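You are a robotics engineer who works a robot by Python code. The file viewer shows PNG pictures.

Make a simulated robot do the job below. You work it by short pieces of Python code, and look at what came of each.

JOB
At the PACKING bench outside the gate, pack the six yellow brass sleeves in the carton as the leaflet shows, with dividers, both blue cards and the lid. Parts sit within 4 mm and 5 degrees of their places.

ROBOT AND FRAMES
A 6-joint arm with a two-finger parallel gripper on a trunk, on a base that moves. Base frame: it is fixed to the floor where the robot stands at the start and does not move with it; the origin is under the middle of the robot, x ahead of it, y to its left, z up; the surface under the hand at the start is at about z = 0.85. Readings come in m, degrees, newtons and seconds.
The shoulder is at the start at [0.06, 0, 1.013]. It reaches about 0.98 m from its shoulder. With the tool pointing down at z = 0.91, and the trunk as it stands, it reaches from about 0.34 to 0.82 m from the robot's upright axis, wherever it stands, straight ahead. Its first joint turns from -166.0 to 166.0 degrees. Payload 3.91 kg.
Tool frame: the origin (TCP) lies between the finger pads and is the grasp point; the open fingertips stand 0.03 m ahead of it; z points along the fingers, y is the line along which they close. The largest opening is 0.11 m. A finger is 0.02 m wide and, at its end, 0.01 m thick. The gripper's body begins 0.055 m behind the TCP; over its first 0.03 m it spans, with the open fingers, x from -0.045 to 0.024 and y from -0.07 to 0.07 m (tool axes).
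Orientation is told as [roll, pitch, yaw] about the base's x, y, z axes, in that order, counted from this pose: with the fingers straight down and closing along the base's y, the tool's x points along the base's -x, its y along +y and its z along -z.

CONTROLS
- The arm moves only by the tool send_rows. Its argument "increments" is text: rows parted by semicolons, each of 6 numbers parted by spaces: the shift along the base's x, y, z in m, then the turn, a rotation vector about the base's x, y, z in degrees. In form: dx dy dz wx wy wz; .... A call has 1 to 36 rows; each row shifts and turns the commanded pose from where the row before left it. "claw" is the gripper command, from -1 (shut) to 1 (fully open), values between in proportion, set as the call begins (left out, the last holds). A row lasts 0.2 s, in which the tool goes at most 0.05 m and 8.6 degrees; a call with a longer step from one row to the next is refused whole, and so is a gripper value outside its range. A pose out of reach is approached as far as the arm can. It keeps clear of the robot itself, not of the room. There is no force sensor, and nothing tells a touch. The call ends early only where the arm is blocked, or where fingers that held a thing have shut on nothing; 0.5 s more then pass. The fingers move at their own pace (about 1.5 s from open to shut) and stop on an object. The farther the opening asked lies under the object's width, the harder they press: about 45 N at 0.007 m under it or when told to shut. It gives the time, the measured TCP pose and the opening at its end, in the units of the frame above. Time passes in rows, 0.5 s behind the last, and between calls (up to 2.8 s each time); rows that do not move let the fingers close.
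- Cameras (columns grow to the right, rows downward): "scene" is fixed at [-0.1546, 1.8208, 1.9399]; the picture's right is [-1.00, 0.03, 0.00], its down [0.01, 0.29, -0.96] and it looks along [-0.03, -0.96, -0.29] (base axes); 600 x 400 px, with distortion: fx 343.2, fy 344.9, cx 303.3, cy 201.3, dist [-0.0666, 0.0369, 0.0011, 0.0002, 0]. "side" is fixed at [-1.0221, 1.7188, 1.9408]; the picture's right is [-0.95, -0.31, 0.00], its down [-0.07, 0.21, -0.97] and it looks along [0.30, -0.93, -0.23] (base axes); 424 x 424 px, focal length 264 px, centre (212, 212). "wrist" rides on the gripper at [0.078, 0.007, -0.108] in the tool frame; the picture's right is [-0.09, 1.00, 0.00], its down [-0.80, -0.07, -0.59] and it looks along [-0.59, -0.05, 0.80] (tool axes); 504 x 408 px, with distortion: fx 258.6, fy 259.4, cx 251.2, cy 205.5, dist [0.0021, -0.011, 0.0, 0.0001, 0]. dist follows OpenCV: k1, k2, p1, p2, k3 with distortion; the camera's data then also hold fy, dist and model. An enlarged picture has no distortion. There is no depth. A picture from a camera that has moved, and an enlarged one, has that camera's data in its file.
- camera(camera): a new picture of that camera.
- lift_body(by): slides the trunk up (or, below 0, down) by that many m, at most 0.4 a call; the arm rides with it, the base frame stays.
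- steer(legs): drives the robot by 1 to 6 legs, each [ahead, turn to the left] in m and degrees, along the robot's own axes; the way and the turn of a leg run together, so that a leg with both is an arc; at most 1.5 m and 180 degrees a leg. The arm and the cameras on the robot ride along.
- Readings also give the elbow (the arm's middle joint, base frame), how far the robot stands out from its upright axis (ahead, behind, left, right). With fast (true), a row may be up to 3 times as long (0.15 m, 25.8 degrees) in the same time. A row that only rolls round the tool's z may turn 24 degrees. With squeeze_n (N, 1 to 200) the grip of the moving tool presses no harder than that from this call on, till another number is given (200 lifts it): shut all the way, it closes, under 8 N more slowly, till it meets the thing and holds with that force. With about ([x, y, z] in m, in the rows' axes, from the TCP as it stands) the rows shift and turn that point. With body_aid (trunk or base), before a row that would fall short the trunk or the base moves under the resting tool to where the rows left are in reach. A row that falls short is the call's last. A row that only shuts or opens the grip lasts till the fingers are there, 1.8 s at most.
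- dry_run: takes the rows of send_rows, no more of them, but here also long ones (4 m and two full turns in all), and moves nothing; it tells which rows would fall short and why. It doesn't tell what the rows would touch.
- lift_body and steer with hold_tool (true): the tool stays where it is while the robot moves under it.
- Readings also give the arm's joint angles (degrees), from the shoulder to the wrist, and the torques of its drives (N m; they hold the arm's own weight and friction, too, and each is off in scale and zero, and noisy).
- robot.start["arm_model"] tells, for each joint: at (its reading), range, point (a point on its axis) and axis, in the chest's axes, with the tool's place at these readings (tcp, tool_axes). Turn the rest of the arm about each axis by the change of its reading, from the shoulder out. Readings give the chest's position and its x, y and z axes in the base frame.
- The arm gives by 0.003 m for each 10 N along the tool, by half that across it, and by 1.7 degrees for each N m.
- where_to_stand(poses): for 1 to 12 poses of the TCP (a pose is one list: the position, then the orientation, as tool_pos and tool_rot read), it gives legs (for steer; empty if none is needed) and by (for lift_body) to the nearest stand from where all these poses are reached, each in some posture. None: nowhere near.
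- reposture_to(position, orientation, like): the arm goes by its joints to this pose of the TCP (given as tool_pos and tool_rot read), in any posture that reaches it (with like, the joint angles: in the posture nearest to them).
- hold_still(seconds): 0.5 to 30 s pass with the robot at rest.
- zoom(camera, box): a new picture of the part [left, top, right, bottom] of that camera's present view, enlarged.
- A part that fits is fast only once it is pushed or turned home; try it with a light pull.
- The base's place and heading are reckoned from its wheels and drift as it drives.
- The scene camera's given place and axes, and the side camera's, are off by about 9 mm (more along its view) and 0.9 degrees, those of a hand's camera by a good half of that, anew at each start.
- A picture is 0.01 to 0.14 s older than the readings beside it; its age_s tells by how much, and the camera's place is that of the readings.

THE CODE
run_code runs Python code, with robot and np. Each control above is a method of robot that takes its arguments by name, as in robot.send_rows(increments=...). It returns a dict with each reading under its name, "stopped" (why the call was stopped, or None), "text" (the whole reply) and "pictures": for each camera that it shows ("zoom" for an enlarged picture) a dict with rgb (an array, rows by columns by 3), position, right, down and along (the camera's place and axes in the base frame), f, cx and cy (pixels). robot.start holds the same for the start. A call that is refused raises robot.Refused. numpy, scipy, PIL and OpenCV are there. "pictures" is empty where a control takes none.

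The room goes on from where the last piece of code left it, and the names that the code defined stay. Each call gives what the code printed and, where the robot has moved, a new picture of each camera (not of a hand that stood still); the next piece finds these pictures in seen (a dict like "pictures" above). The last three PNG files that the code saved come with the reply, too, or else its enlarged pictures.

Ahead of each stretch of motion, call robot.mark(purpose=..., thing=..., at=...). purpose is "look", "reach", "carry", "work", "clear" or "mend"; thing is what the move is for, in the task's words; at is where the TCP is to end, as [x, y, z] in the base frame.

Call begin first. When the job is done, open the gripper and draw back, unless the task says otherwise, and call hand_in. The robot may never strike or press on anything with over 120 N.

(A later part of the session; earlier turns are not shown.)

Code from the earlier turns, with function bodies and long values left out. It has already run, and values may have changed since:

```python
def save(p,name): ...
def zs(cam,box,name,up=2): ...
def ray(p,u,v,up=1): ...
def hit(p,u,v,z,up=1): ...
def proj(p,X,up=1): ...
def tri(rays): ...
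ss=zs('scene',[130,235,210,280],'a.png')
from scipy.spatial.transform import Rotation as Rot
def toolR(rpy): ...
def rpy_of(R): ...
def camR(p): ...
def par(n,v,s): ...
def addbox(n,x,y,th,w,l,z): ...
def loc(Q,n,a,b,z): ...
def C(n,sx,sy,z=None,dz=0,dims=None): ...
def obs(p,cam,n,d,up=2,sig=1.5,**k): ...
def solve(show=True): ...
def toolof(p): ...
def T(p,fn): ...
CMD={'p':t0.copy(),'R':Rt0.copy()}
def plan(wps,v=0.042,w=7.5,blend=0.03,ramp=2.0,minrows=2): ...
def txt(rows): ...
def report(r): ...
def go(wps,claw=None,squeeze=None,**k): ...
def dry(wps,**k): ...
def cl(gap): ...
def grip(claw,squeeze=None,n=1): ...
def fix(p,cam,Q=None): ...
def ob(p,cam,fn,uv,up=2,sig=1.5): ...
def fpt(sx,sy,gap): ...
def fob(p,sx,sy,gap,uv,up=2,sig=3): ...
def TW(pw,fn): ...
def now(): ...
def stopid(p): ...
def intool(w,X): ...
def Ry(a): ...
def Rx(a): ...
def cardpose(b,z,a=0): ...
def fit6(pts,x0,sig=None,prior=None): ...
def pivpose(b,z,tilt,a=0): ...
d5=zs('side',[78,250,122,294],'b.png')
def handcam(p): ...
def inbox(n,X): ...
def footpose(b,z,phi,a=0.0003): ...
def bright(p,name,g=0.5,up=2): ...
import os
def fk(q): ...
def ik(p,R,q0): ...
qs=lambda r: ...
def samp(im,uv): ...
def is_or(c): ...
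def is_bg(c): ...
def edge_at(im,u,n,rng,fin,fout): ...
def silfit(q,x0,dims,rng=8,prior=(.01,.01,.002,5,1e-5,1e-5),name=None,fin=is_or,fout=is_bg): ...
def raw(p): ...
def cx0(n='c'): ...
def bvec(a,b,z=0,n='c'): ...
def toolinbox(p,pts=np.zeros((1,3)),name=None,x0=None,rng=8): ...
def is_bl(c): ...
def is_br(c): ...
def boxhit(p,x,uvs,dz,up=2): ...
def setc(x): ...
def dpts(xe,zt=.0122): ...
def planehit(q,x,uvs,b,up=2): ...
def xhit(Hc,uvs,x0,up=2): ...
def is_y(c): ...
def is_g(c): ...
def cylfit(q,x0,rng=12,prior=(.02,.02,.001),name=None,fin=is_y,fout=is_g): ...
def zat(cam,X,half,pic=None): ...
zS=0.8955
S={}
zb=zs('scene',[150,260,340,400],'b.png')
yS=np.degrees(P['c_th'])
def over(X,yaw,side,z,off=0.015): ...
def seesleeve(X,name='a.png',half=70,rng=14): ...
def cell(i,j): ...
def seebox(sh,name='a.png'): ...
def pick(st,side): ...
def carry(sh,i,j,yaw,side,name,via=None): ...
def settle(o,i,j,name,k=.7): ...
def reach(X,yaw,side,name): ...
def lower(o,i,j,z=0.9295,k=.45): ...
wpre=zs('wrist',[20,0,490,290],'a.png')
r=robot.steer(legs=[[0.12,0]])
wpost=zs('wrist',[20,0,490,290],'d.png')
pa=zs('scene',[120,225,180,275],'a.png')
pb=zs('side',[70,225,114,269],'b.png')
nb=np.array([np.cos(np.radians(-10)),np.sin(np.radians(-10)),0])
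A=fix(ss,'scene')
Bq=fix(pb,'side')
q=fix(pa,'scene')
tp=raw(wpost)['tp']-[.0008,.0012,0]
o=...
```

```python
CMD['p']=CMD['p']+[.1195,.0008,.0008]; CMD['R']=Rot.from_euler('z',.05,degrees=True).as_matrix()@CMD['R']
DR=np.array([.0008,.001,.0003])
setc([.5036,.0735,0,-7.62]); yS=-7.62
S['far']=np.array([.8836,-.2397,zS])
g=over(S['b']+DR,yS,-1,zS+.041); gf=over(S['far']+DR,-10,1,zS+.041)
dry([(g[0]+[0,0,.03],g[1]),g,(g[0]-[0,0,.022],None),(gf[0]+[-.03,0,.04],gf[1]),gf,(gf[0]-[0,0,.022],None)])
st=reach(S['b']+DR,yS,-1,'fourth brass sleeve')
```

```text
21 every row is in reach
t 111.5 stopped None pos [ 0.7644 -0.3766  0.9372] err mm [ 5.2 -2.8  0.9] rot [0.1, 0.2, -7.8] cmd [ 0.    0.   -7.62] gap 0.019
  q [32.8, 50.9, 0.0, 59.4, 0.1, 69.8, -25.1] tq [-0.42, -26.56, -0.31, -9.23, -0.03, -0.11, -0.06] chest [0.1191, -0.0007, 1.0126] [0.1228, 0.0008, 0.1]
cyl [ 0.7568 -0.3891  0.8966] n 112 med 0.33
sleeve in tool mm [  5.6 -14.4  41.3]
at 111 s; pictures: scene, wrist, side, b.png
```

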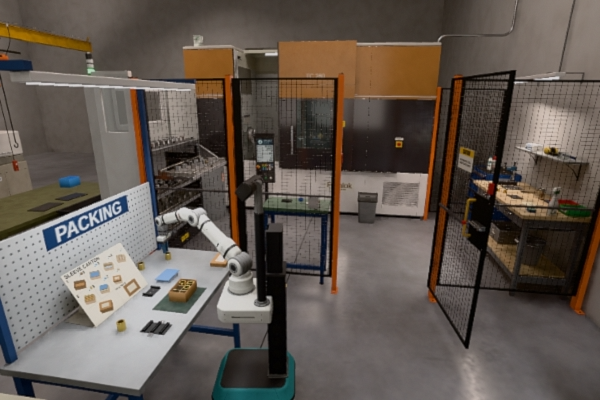

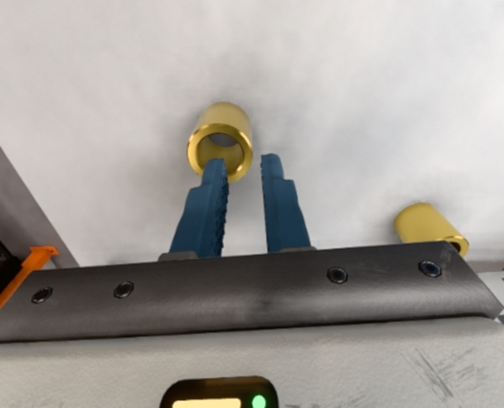

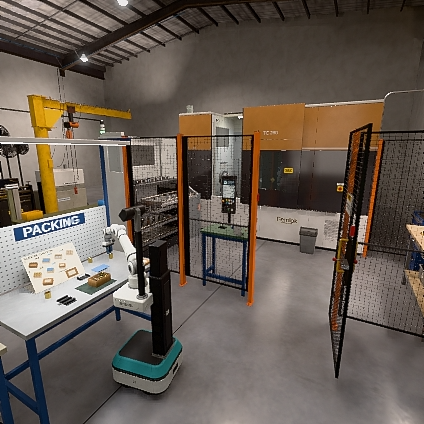

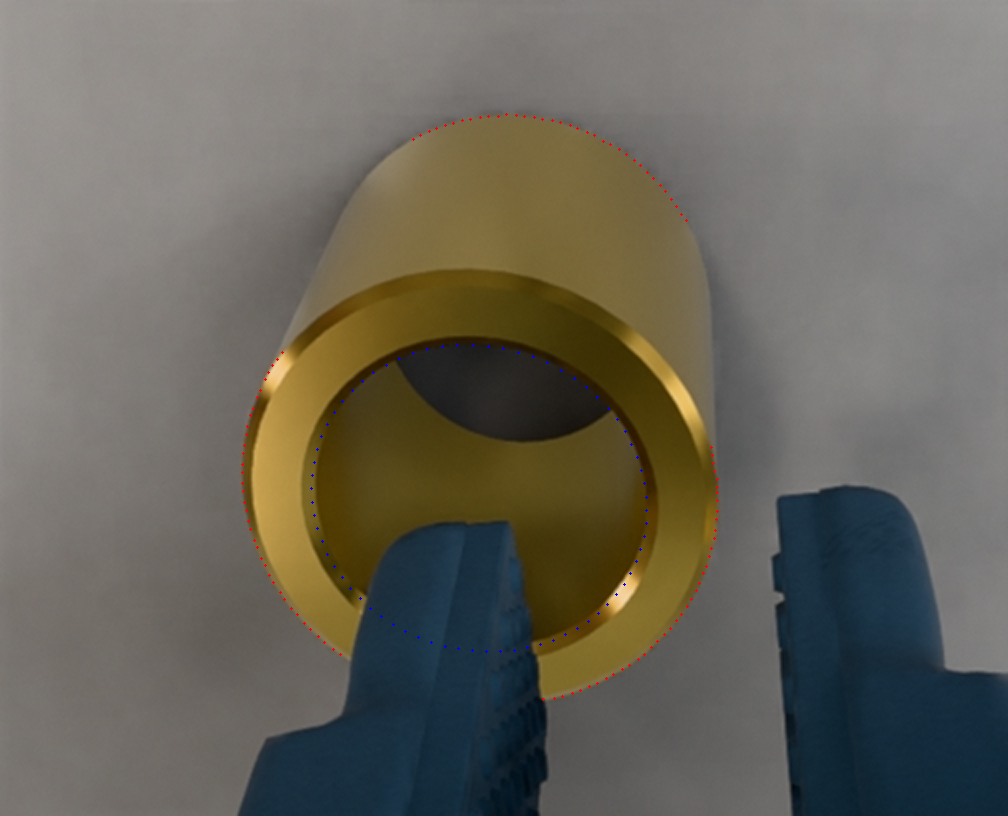

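```python
now()
CMD['p']=CMD['p']+[.0043,-.0018,.0012]
e=CMD['R']@(st-[0,-.015,.034]); e[:2]*=.85
r=go([(CMD['p']+e,None)],v=.01,ramp=1)
st=seesleeve(S['b']+DR,'b.png')
pf=zat('wrist',S['far']-[0,0,.02],60); print(cylfit(raw(pf),S['far']+DR,name='a.png',prior=(.02,.02,.0003)))
```

```text
cam-tool [ 0.7644 -0.3757  0.9379] err [ 5.2 -1.9  1.6] [ 0.08  0.22 -7.66]
t 112.2 stopped None pos [ 0.7578 -0.3743  0.9293] err mm [-1.1  0.1 -0.9] rot [0.1, 0.2, -7.8] cmd [ 0.    0.   -7.62] gap 0.019
  q [33.0, 50.3, 0.0, 62.0, 0.1, 67.9, -25.3] tq [-0.29, -26.33, -0.18, -9.38, -0.05, -0.07, -0.05] chest [0.119, -0.0007, 1.0126] [0.1229, 0.0008, 0.1]
cyl [ 0.7579 -0.389   0.896 ] n 107 med 0.29
sleeve in tool mm [ -0.8 -14.7  33.3]
cyl [ 0.8827 -0.239   0.896 ] n 120 med 0.36
[ 0.8827 -0.239   0.896 ]
at 112 s; pictures: scene, wrist, side, b.png, a.png
```

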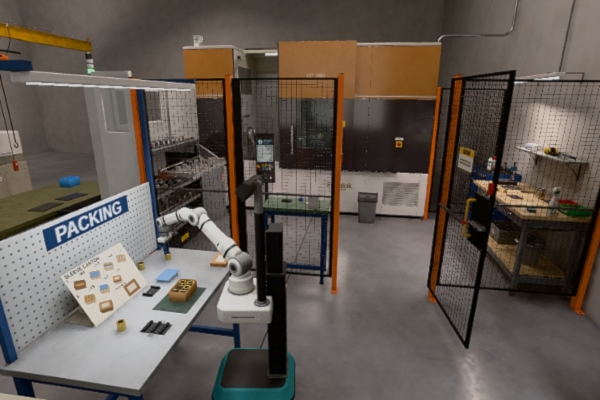

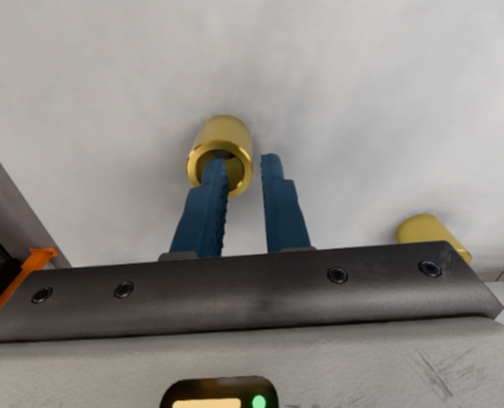

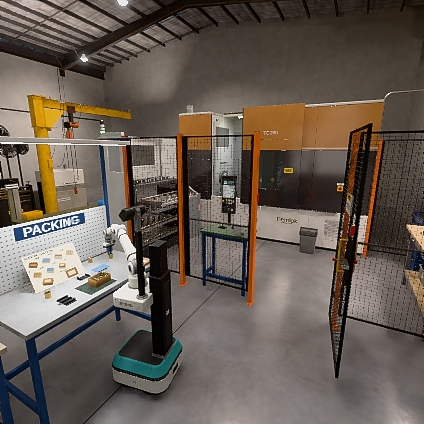

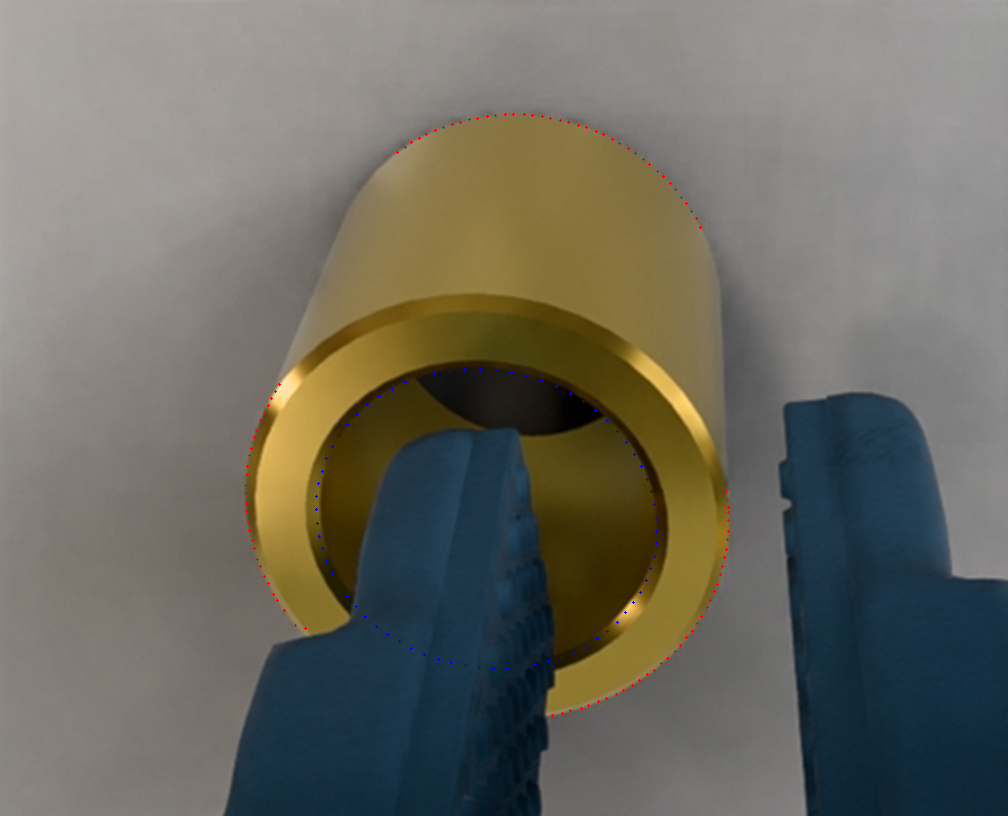

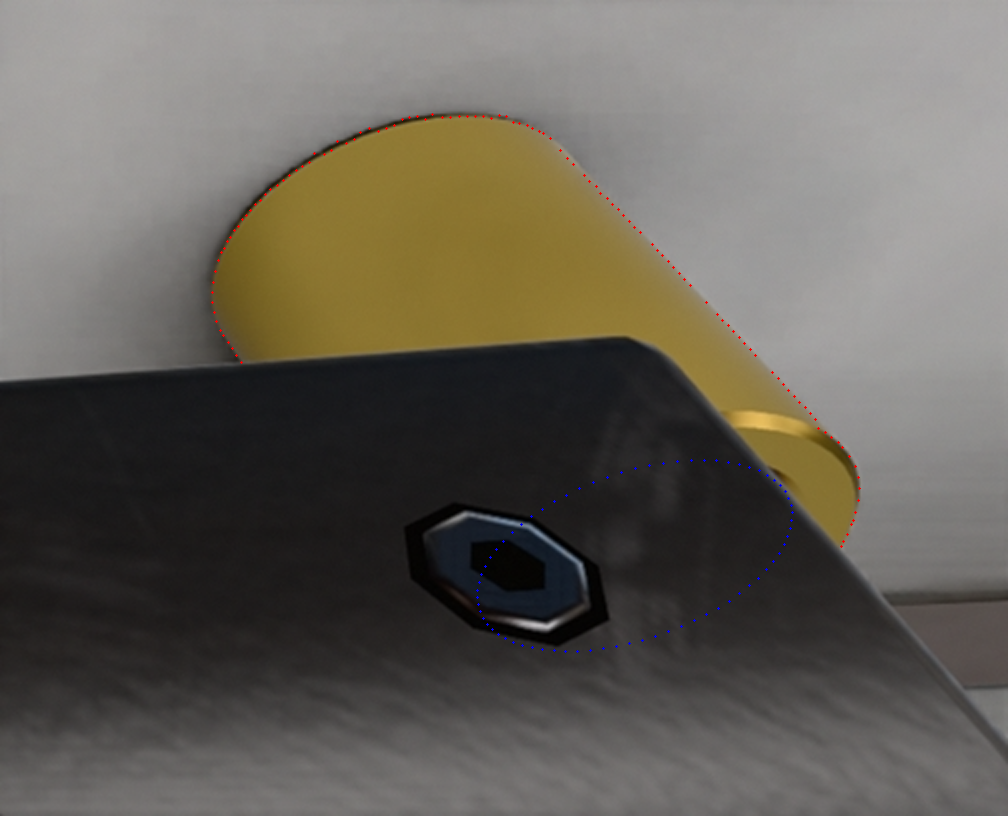

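```python
sh=pick(st,-1)
o,x=carry(sh,1,0,yS,-1,'fourth brass sleeve')
assert np.abs(o[1,:2]-[.02425,0]).max()<.003
r=lower(o,1,0,z=CMD['p'][2]-(o[2,2]+.0145),k=.55)
o,x=seebox(sh)
```

```text
t 113.1 stopped None pos [ 0.7582 -0.3721  0.9128] err mm [-1.2  2.2 -2.9] rot [0.1, 0.2, -7.8] cmd [ 0.    0.   -7.62] gap 0.019
  q [32.9, 51.1, 0.0, 62.9, 0.1, 66.2, -25.2] tq [-0.09, -26.66, -0.4, -9.18, -0.01, -0.08, -0.07] chest [0.1191, -0.0007, 1.0126] [0.1228, 0.0008, 0.1]
t 113.9 stopped None pos [ 0.7583 -0.3729  0.9132] err mm [-1.1  1.4 -2.5] rot [0.1, 0.2, -7.8] cmd [ 0.    0.   -7.62] gap 0.0094
  q [32.9, 50.9, 0.0, 63.1, 0.0, 66.1, -25.2] tq [0.03, -25.48, -0.32, -9.48, -0.04, 0.03, -0.1] chest [0.1191, -0.0007, 1.0126] [0.1228, 0.0008, -0.0]
cyl [ 0.7563 -0.3887  0.8961] n 100 med 0.34
in hand [ 0.0002 -0.0148  0.018 ]
t 118.1 stopped None pos [0.5268 0.0864 0.9817] err mm [-2.8  1.5 -2.3] rot [0.2, 0.3, -7.8] cmd [ 0.    0.   -7.62] gap 0.0093
  q [-13.8, 3.3, 0.0, 129.5, 0.3, 47.3, 21.4] tq [0.08, -11.31, -0.15, -9.0, -0.03, 0.06, -0.14] chest [0.1192, -0.0006, 1.0126] [0.1228, 0.0008, 0.1]
1.05 times; it has an f, cx and cy of its own
sil [ 0.5025  0.0734  0.9136 -7.5274 -0.      0.    ] n 132 med 0.1 [(0, 3), (1, 0), (2, 1), (3, 2)]
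yaw rel [ 0.27  0.21 -0.15] in box mm (z from rim) [[23.66  1.13 49.92]
 [23.49  1.34  4.92]
 [23.82 15.98 38.17]]
t 119.8 stopped None pos [0.5255 0.0857 0.9297] err mm [-3.8  1.5 -1.6] rot [0.2, 0.2, -7.8] cmd [ 0.    0.   -7.62] gap 0.0093
  q [-13.9, 8.8, 0.0, 133.1, 0.3, 38.1, 21.3] tq [0.04, -12.1, -0.41, -7.52, -0.01, -0.07, -0.11] chest [0.119, -0.0007, 1.0126] [0.1228, 0.0008, 0.1]
1.05 times; it has an f, cx and cy of its own
sil [ 0.5035  0.0723  0.913  -7.5252  0.     -0.    ] n 167 med 0.13 [(0, 4), (1, 0), (2, 1), (3, 2), (4, 7), (7, 3)]
yaw rel [ 0.15  0.19 -0.09] in box mm (z from rim) [[ 22.17   0.7   -1.86]
 [ 22.02   0.81 -46.86]
 [ 22.32  15.52 -13.64]]
at 120 s; pictures: scene, wrist, side, a.png
```

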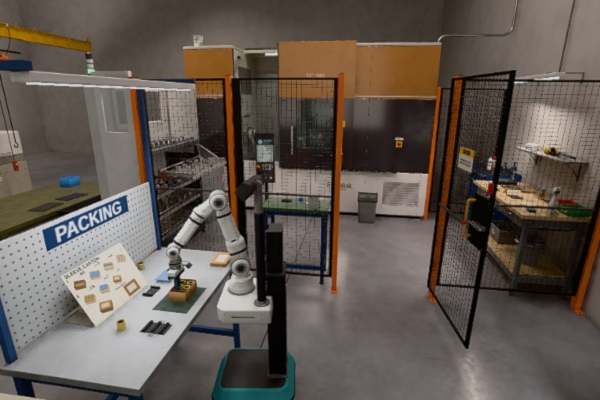

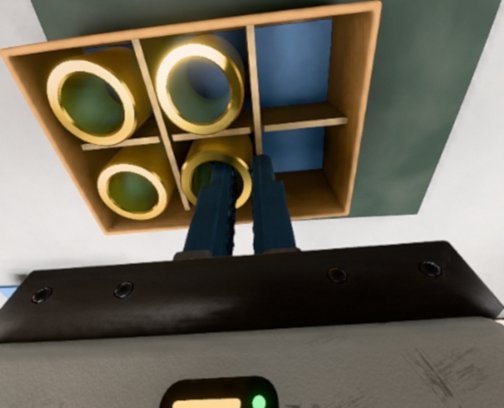

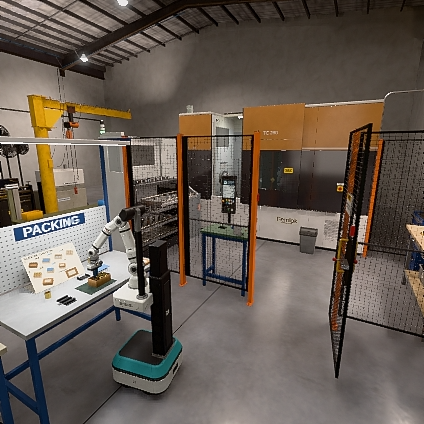

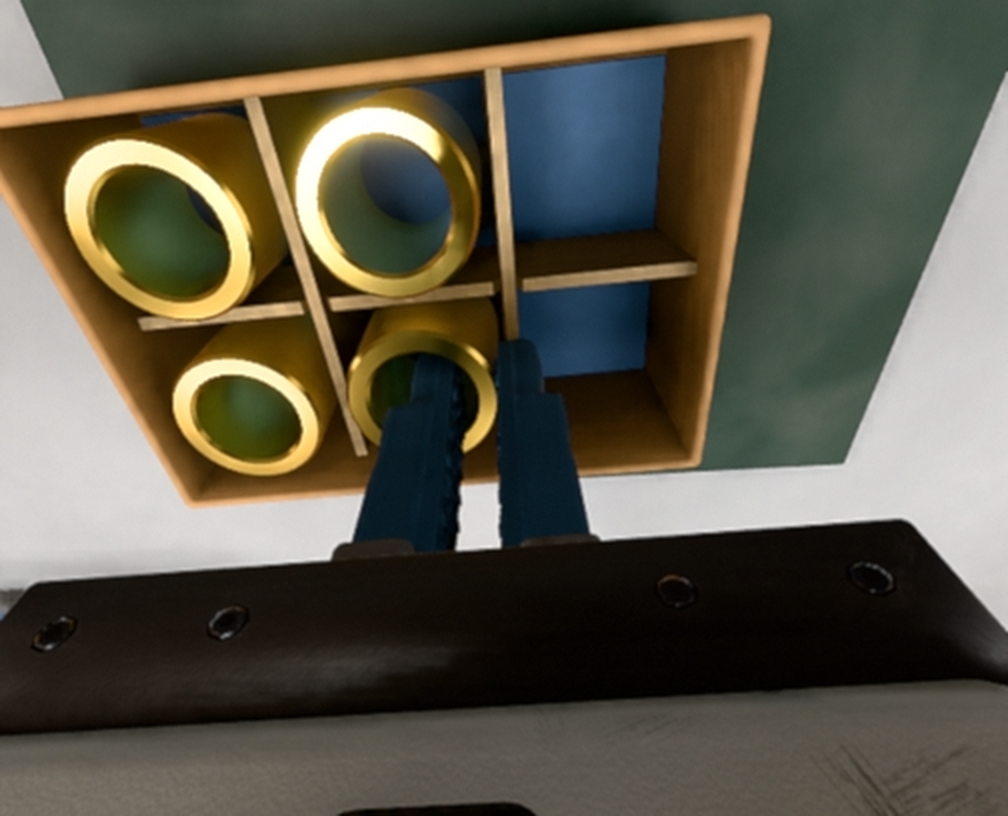

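```python
settle(o,1,0,'fourth brass sleeve',k=.55)
w39=zs('wrist',[20,0,490,290],'a.png')
Xf=np.array([.8835,-.239,zS+.0003])
g=over(Xf-nb*.002,-10,1,zS+.041)
robot.mark(purpose='reach',thing='fifth brass sleeve',at=[g[0][0],g[0][1],0.915])
p0=CMD['p'].copy()
r=go([(p0+[0,0,.047],None),(g[0]-nb*.09+[0,0,.03],g[1]),(g[0]-nb*.01+[0,0,.012],None),g],v=0.036,blend=0.03,ramp=3.5)
st=seesleeve(Xf,'b.png')
pa=zs('scene',[110,215,190,280],'c.png')
```

```text
t 120.2 stopped None pos [0.5275 0.0844 0.929 ] err mm [-3.1  0.8 -2.3] rot [0.1, 0.1, -7.6] cmd [ 0.    0.   -7.62] gap 0.0093
  q [-13.7, 8.9, 0.0, 133.0, 0.3, 38.1, 21.1] tq [0.09, -11.63, -0.36, -8.08, 0.03, 0.03, -0.08] chest [0.1191, -0.0007, 1.0126] [0.1228, 0.0008, 0.1]
t 121.0 stopped None pos [0.5261 0.0844 0.9286] err mm [-4.5  0.8 -2.7] rot [0.1, 0.1, -7.6] cmd [ 0.    0.   -7.62] gap 0.0194
  q [-13.5, 8.9, 0.0, 133.0, 0.3, 38.1, 20.9] tq [-0.19, -10.82, -0.27, -7.23, -0.06, 0.0, -0.09] chest [0.1189, -0.0007, 1.0126] [0.1228, 0.0008, 0.1]
1.05 times; it has an f, cx and cy of its own
t 125.1 stopped None pos [ 0.8767 -0.2531  0.9345] err mm [-2.2  0.3 -2. ] rot [0.2, 0.3, -9.9] cmd [  0.   0. -10.] gap 0.0194
  q [20.0, 61.9, 0.0, 38.3, 0.1, 80.1, -10.0] tq [-0.28, -28.94, -0.32, -9.36, 0.07, -0.07, -0.09] chest [0.1191, -0.0007, 1.0126] [0.1228, 0.0008, 0.1]
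cyl [ 0.8835 -0.2387  0.8957] n 104 med 0.26
sleeve in tool mm [-3.6 15.6 38.6]
5.99 times; it has an f, cx and cy of its own
at 125 s; pictures: scene, wrist, side, a.png, b.png, c.png
```

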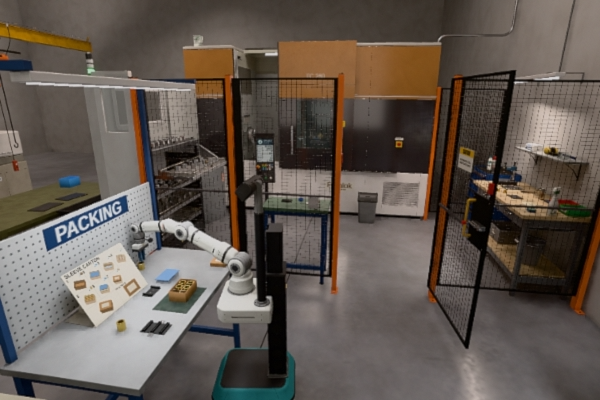

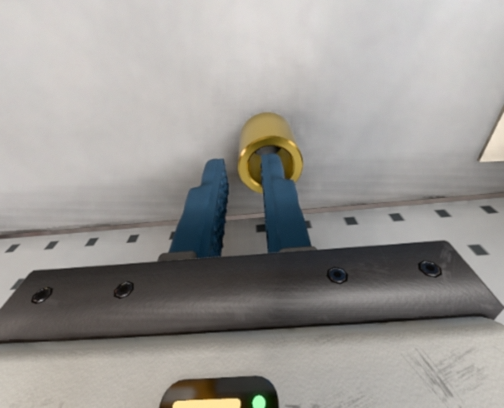

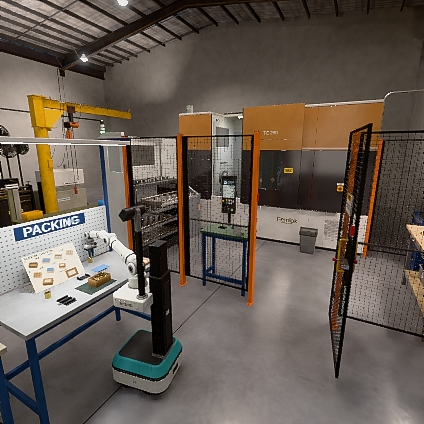

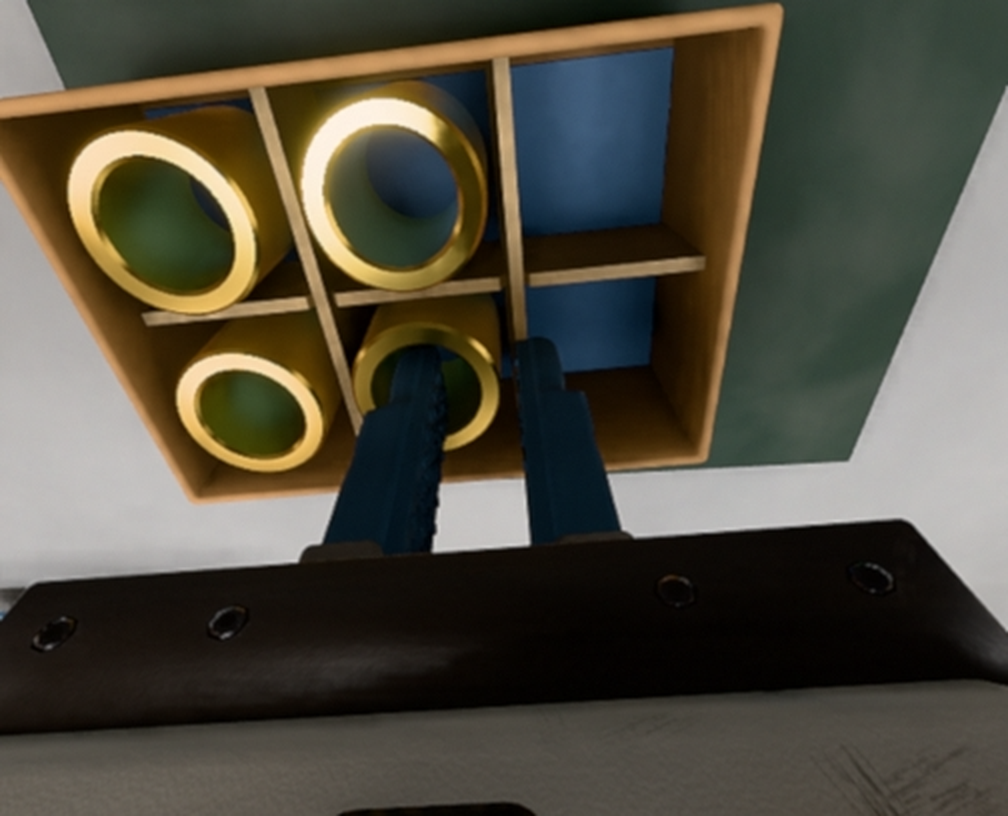

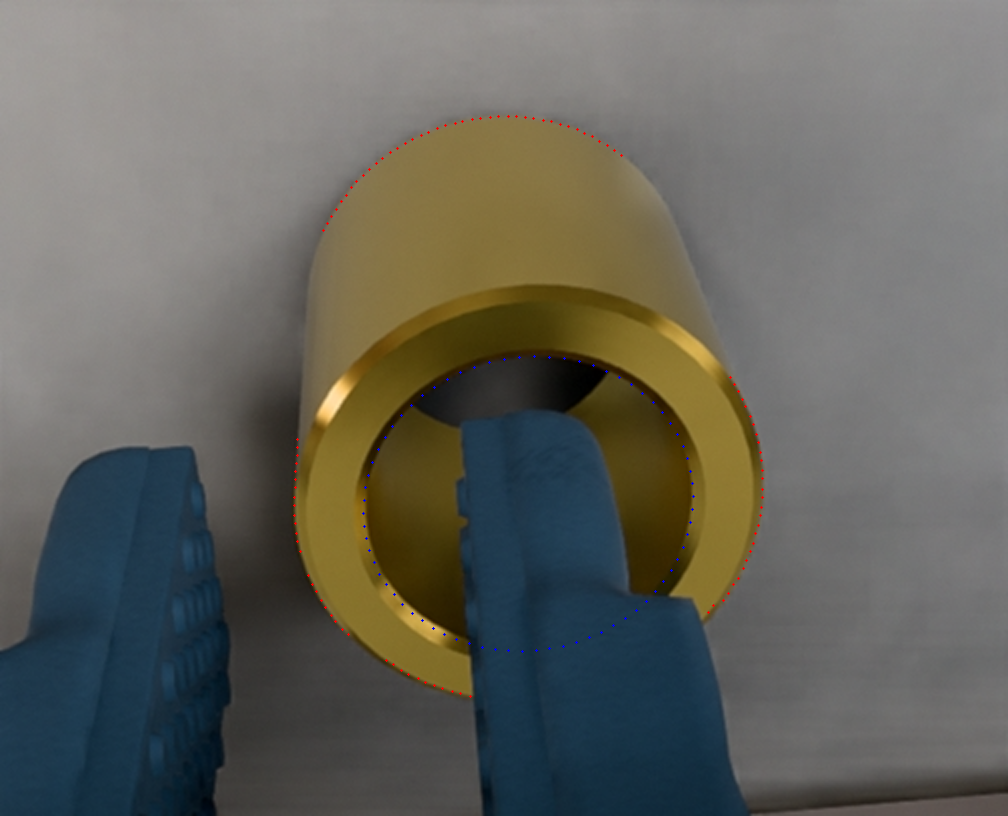

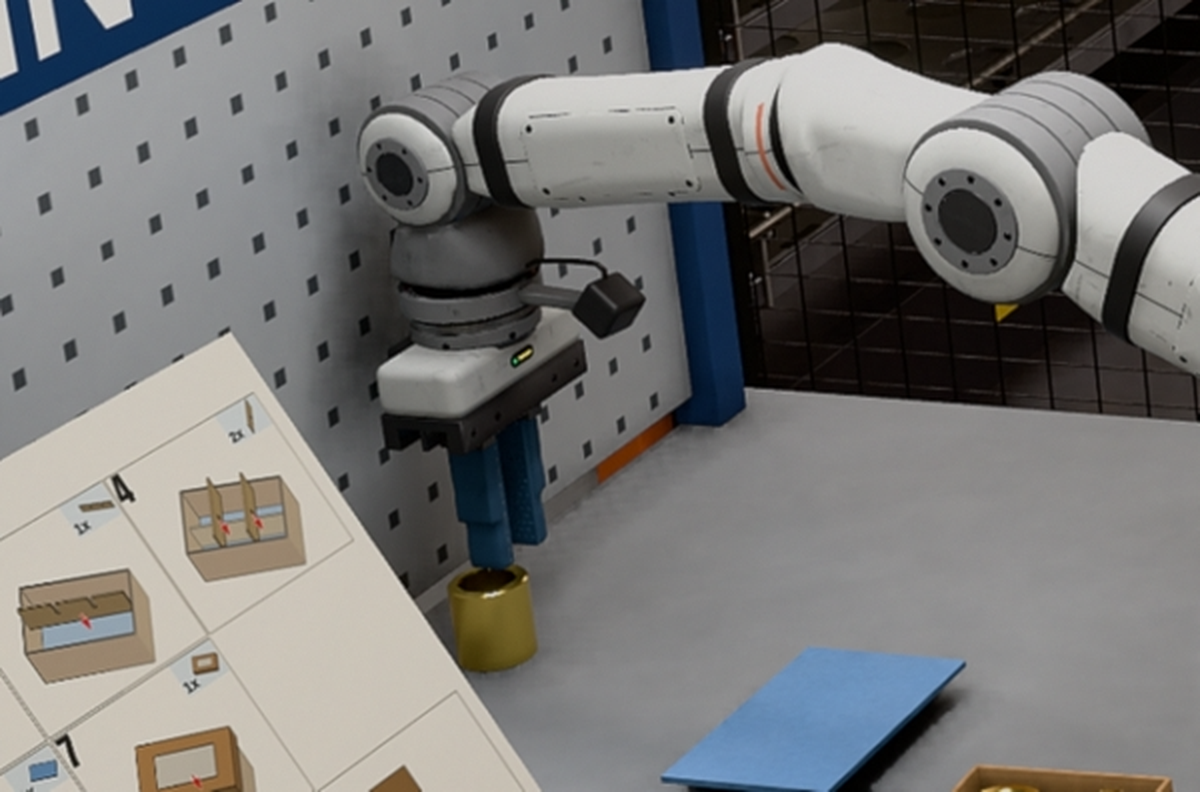

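```python
CMD['p']=CMD['p']+[-.0025,.0005,-.0012]
st2=st.copy(); st2[0]*=1.5
sh=pick(st2,1)
def carry2(sh,i,j,yaw,side,name,back):
    h=over(cell(i,j),yaw,side,0.913+0.007+0.045+sh[2]+.0015,off=abs(sh[1]))
    robot.mark(purpose='carry',thing=name,at=[h[0][0],h[0][1],.930])
    p0=CMD['p'].copy()
    wp=[(p0+[0,0,.02]-nb*.004,None),(np.r_[(p0-nb*back)[:2],0.995],None),([h[0][0],h[0][1],1.005],h[1]),h]
    dry(wp+[([h[0][0],h[0][1],.929],None)],v=0.038,blend=0.03,ramp=3)
    go(wp,v=0.038,blend=0.03,ramp=3)
    return seebox(sh)
o,x=carry2(sh,1,1,yS-45,1,'fifth brass sleeve',.12)
s40=zs('scene',[160,268,205,302],'c.png');bright(s40,'c.png',.6)
```

```text
t 126.2 stopped None pos [ 0.8791 -0.2525  0.9152] err mm [-0.6  0.6 -0.3] rot [0.2, 0.2, -9.9] cmd [  0.   0. -10.] gap 0.0194
  q [19.9, 63.4, 0.0, 38.3, 0.2, 78.5, -10.0] tq [-0.36, -28.52, -0.36, -9.83, 0.04, -0.11, -0.07] chest [0.1191, -0.0008, 1.0126] [0.1229, 0.0008, 0.1]
t 126.9 stopped None pos [ 0.8793 -0.2523  0.9149] err mm [-0.4  0.8 -0.6] rot [0.2, 0.2, -9.9] cmd [  0.   0. -10.] gap 0.0096
  q [19.9, 63.5, 0.0, 38.2, 0.1, 78.5, -10.0] tq [0.43, -29.02, -0.27, -9.45, -0.07, -0.09, -0.12] chest [0.1191, -0.0007, 1.0126] [0.1228, 0.0008, 0.1]
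cyl [ 0.884  -0.2383  0.8956] n 96 med 0.19
in hand [0.     0.0149 0.0191]
20 every row is in reach
t 131.2 stopped None pos [0.5218 0.1085 0.9838] err mm [-0.4 -0.8 -1.8] rot [0.0, 0.4, -52.7] cmd [  0.     0.   -52.62] gap 0.0095
  q [-17.5, 3.0, 0.0, 129.1, 0.3, 47.9, 70.0] tq [0.37, -10.47, -0.29, -9.41, 0.08, -0.07, -0.14] chest [0.119, -0.0007, 1.0126] [0.1228, 0.0008, 0.1]
1.05 times; it has an f, cx and cy of its own
sil [ 0.503   0.0738  0.9142 -7.6172  0.     -0.    ] n 99 med 0.11 [(0, 3), (1, 0), (2, 1), (3, 7), (6, 2), (7, 6)]
yaw rel [  0.09   0.38 -45.06] in box mm (z from rim) [[25.71 47.41 52.87]
 [25.55 47.68  7.87]
 [15.12 36.89 42.14]]
11.35 times; it has an f, cx and cy of its own
at 131 s; pictures: scene, wrist, side, a.png, c.png
```

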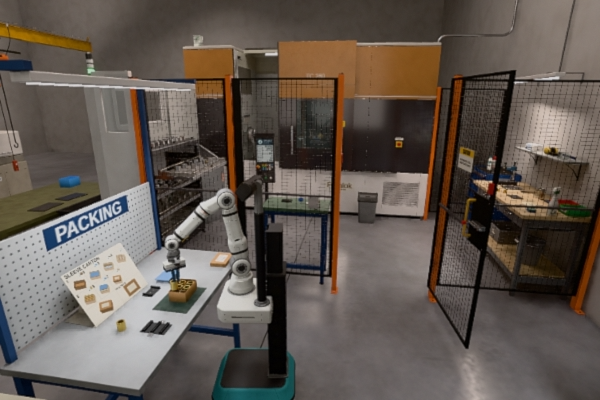

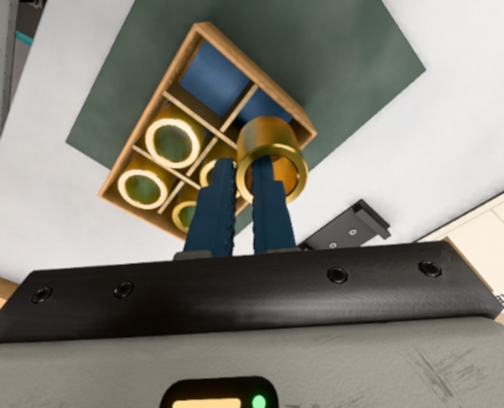

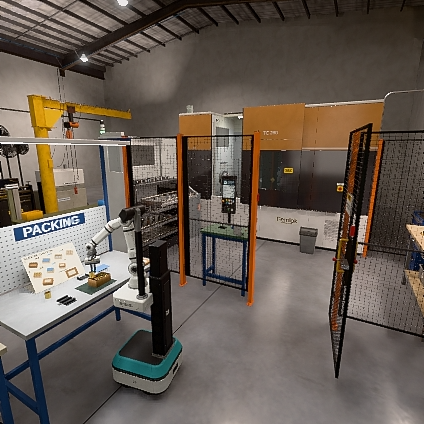

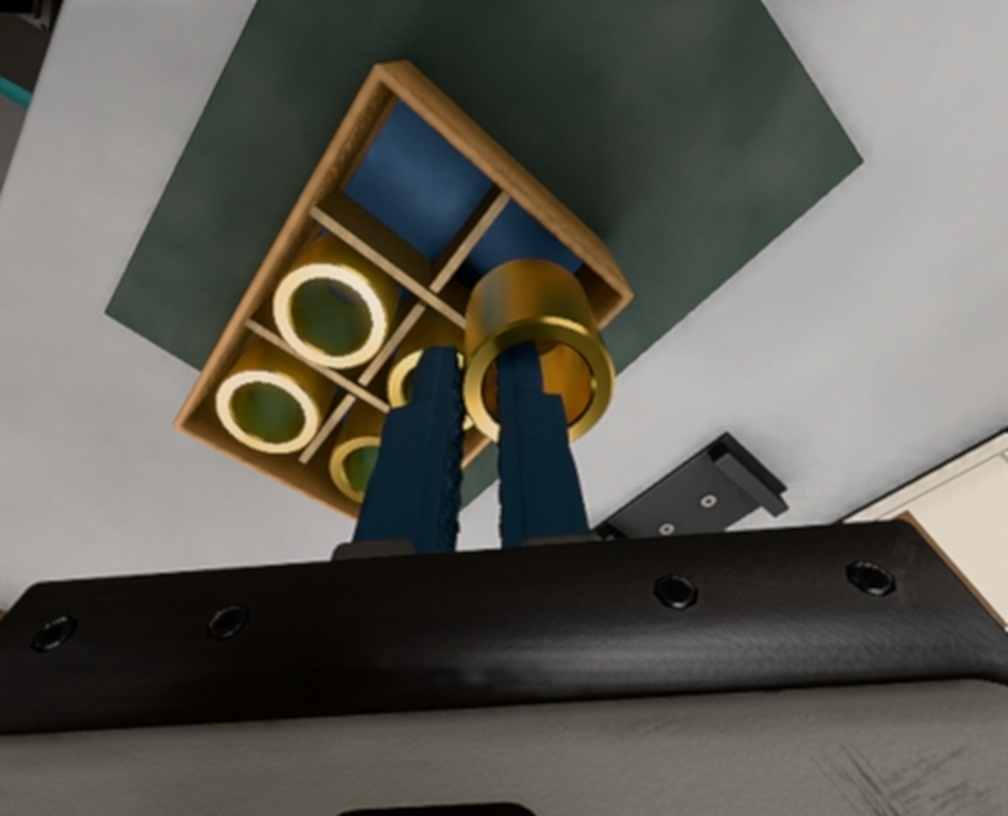

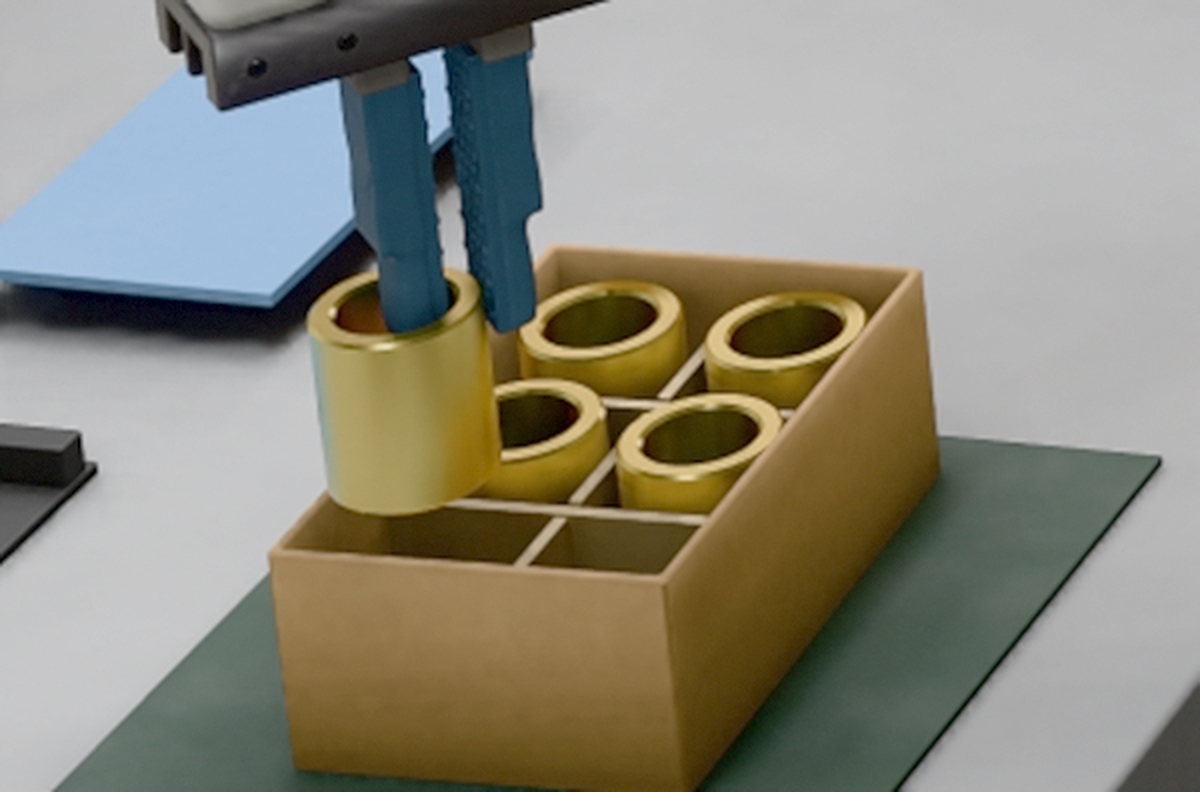

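```python
def lower(o,i,j,k=.5):
    e=(np.array([i*.02425,j*.0485])-o[1,:2])*k; p=CMD['p']+bvec(e[0],e[1],-.003); p2=p.copy(); p2[2]=CMD['p'][2]-(o[2,2]+.0143)
    return go([(p,None),(p2,None)],v=0.014,blend=.002,ramp=3)
r=lower(o,1,1)
o,x=seebox(sh)
```

```text
t 133.0 stopped None pos [0.5214 0.1103 0.928 ] err mm [-0.2  0.5 -1.2] rot [0.0, 0.2, -52.6] cmd [  0.     0.   -52.62] gap 0.0095
  q [-17.7, 9.1, 0.0, 132.8, 0.4, 38.1, 70.1] tq [0.39, -12.38, -0.33, -7.5, 0.12, -0.12, -0.15] chest [0.119, -0.0007, 1.0126] [0.1228, 0.0008, 0.1]
1.05 times; it has an f, cx and cy of its own
sil [ 0.5027  0.073   0.9146 -7.6082 -0.     -0.    ] n 132 med 0.14 [(0, 3), (2, 1), (3, 7), (6, 2), (7, 6)]
yaw rel [  0.14   0.26 -45.01] in box mm (z from rim) [[ 25.19  48.86  -2.92]
 [ 25.12  49.08 -47.92]
 [ 14.63  38.31 -13.67]]
at 133 s; pictures: scene, wrist, side, a.png
```

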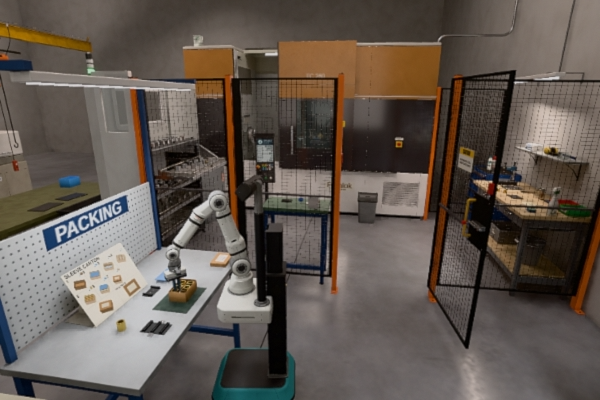

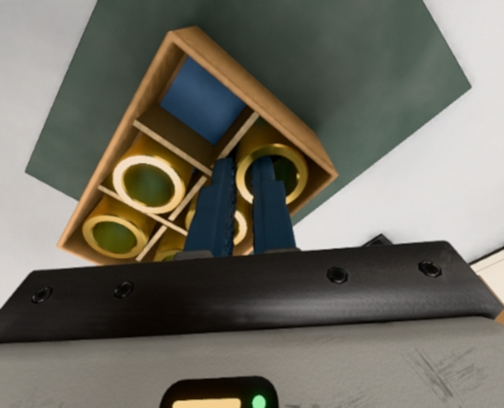

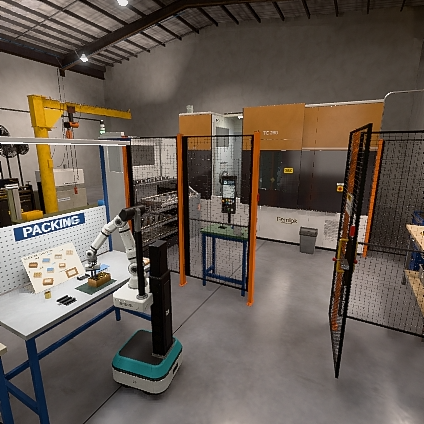

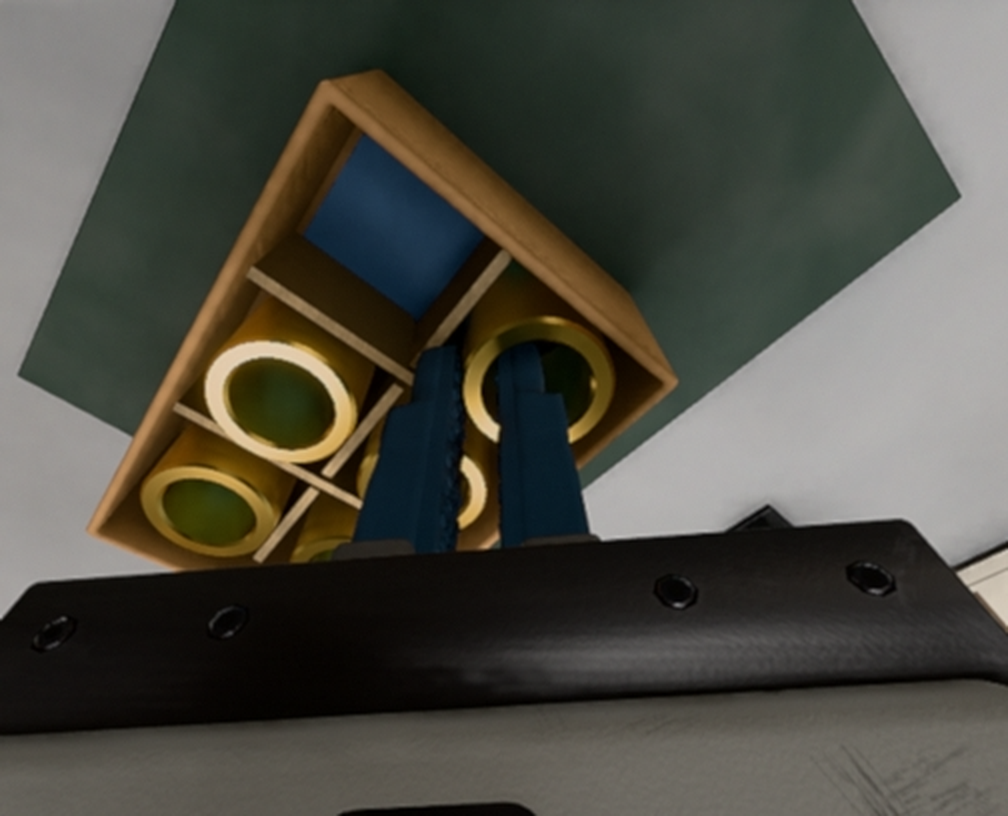

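```python
settle(o,1,1,'fifth brass sleeve',k=.55)
w41=zs('wrist',[20,0,490,290],'a.png')
st=reach(S['left']+DR,yS+45,1,'sixth brass sleeve')
s41=zs('scene',[160,268,205,302],'c.png');bright(s41,'c.png',.6)
```

```text
t 133.8 stopped None pos [0.5214 0.1103 0.928 ] err mm [-0.2  0.5 -1.2] rot [0.1, 0.2, -52.7] cmd [  0.     0.   -52.62] gap 0.0194
  q [-17.7, 9.1, 0.0, 132.8, 0.4, 38.2, 70.2] tq [-0.02, -11.09, -0.27, -7.18, 0.07, -0.09, -0.13] chest [0.1189, -0.0007, 1.0126] [0.1228, 0.0008, 0.1]
1.05 times; it has an f, cx and cy of its own
t 137.7 stopped None pos [0.7233 0.3722 0.9368] err mm [0.6 0.1 0.5] rot [0.3, 0.2, 37.3] cmd [ 0.    0.   37.38] gap 0.0194
  q [-34.3, 45.0, 0.0, 70.9, 0.4, 64.3, -3.1] tq [0.25, -24.24, -0.32, -9.75, 0.02, -0.03, -0.13] chest [0.119, -0.0007, 1.0126] [0.1228, 0.0008, 0.1]
cyl [0.7141 0.3837 0.8966] n 96 med 0.28
sleeve in tool mm [ 1.2 16.6 40.5]
11.35 times; it has an f, cx and cy of its own
at 138 s; pictures: scene, wrist, side, a.png, b.png, c.png
```

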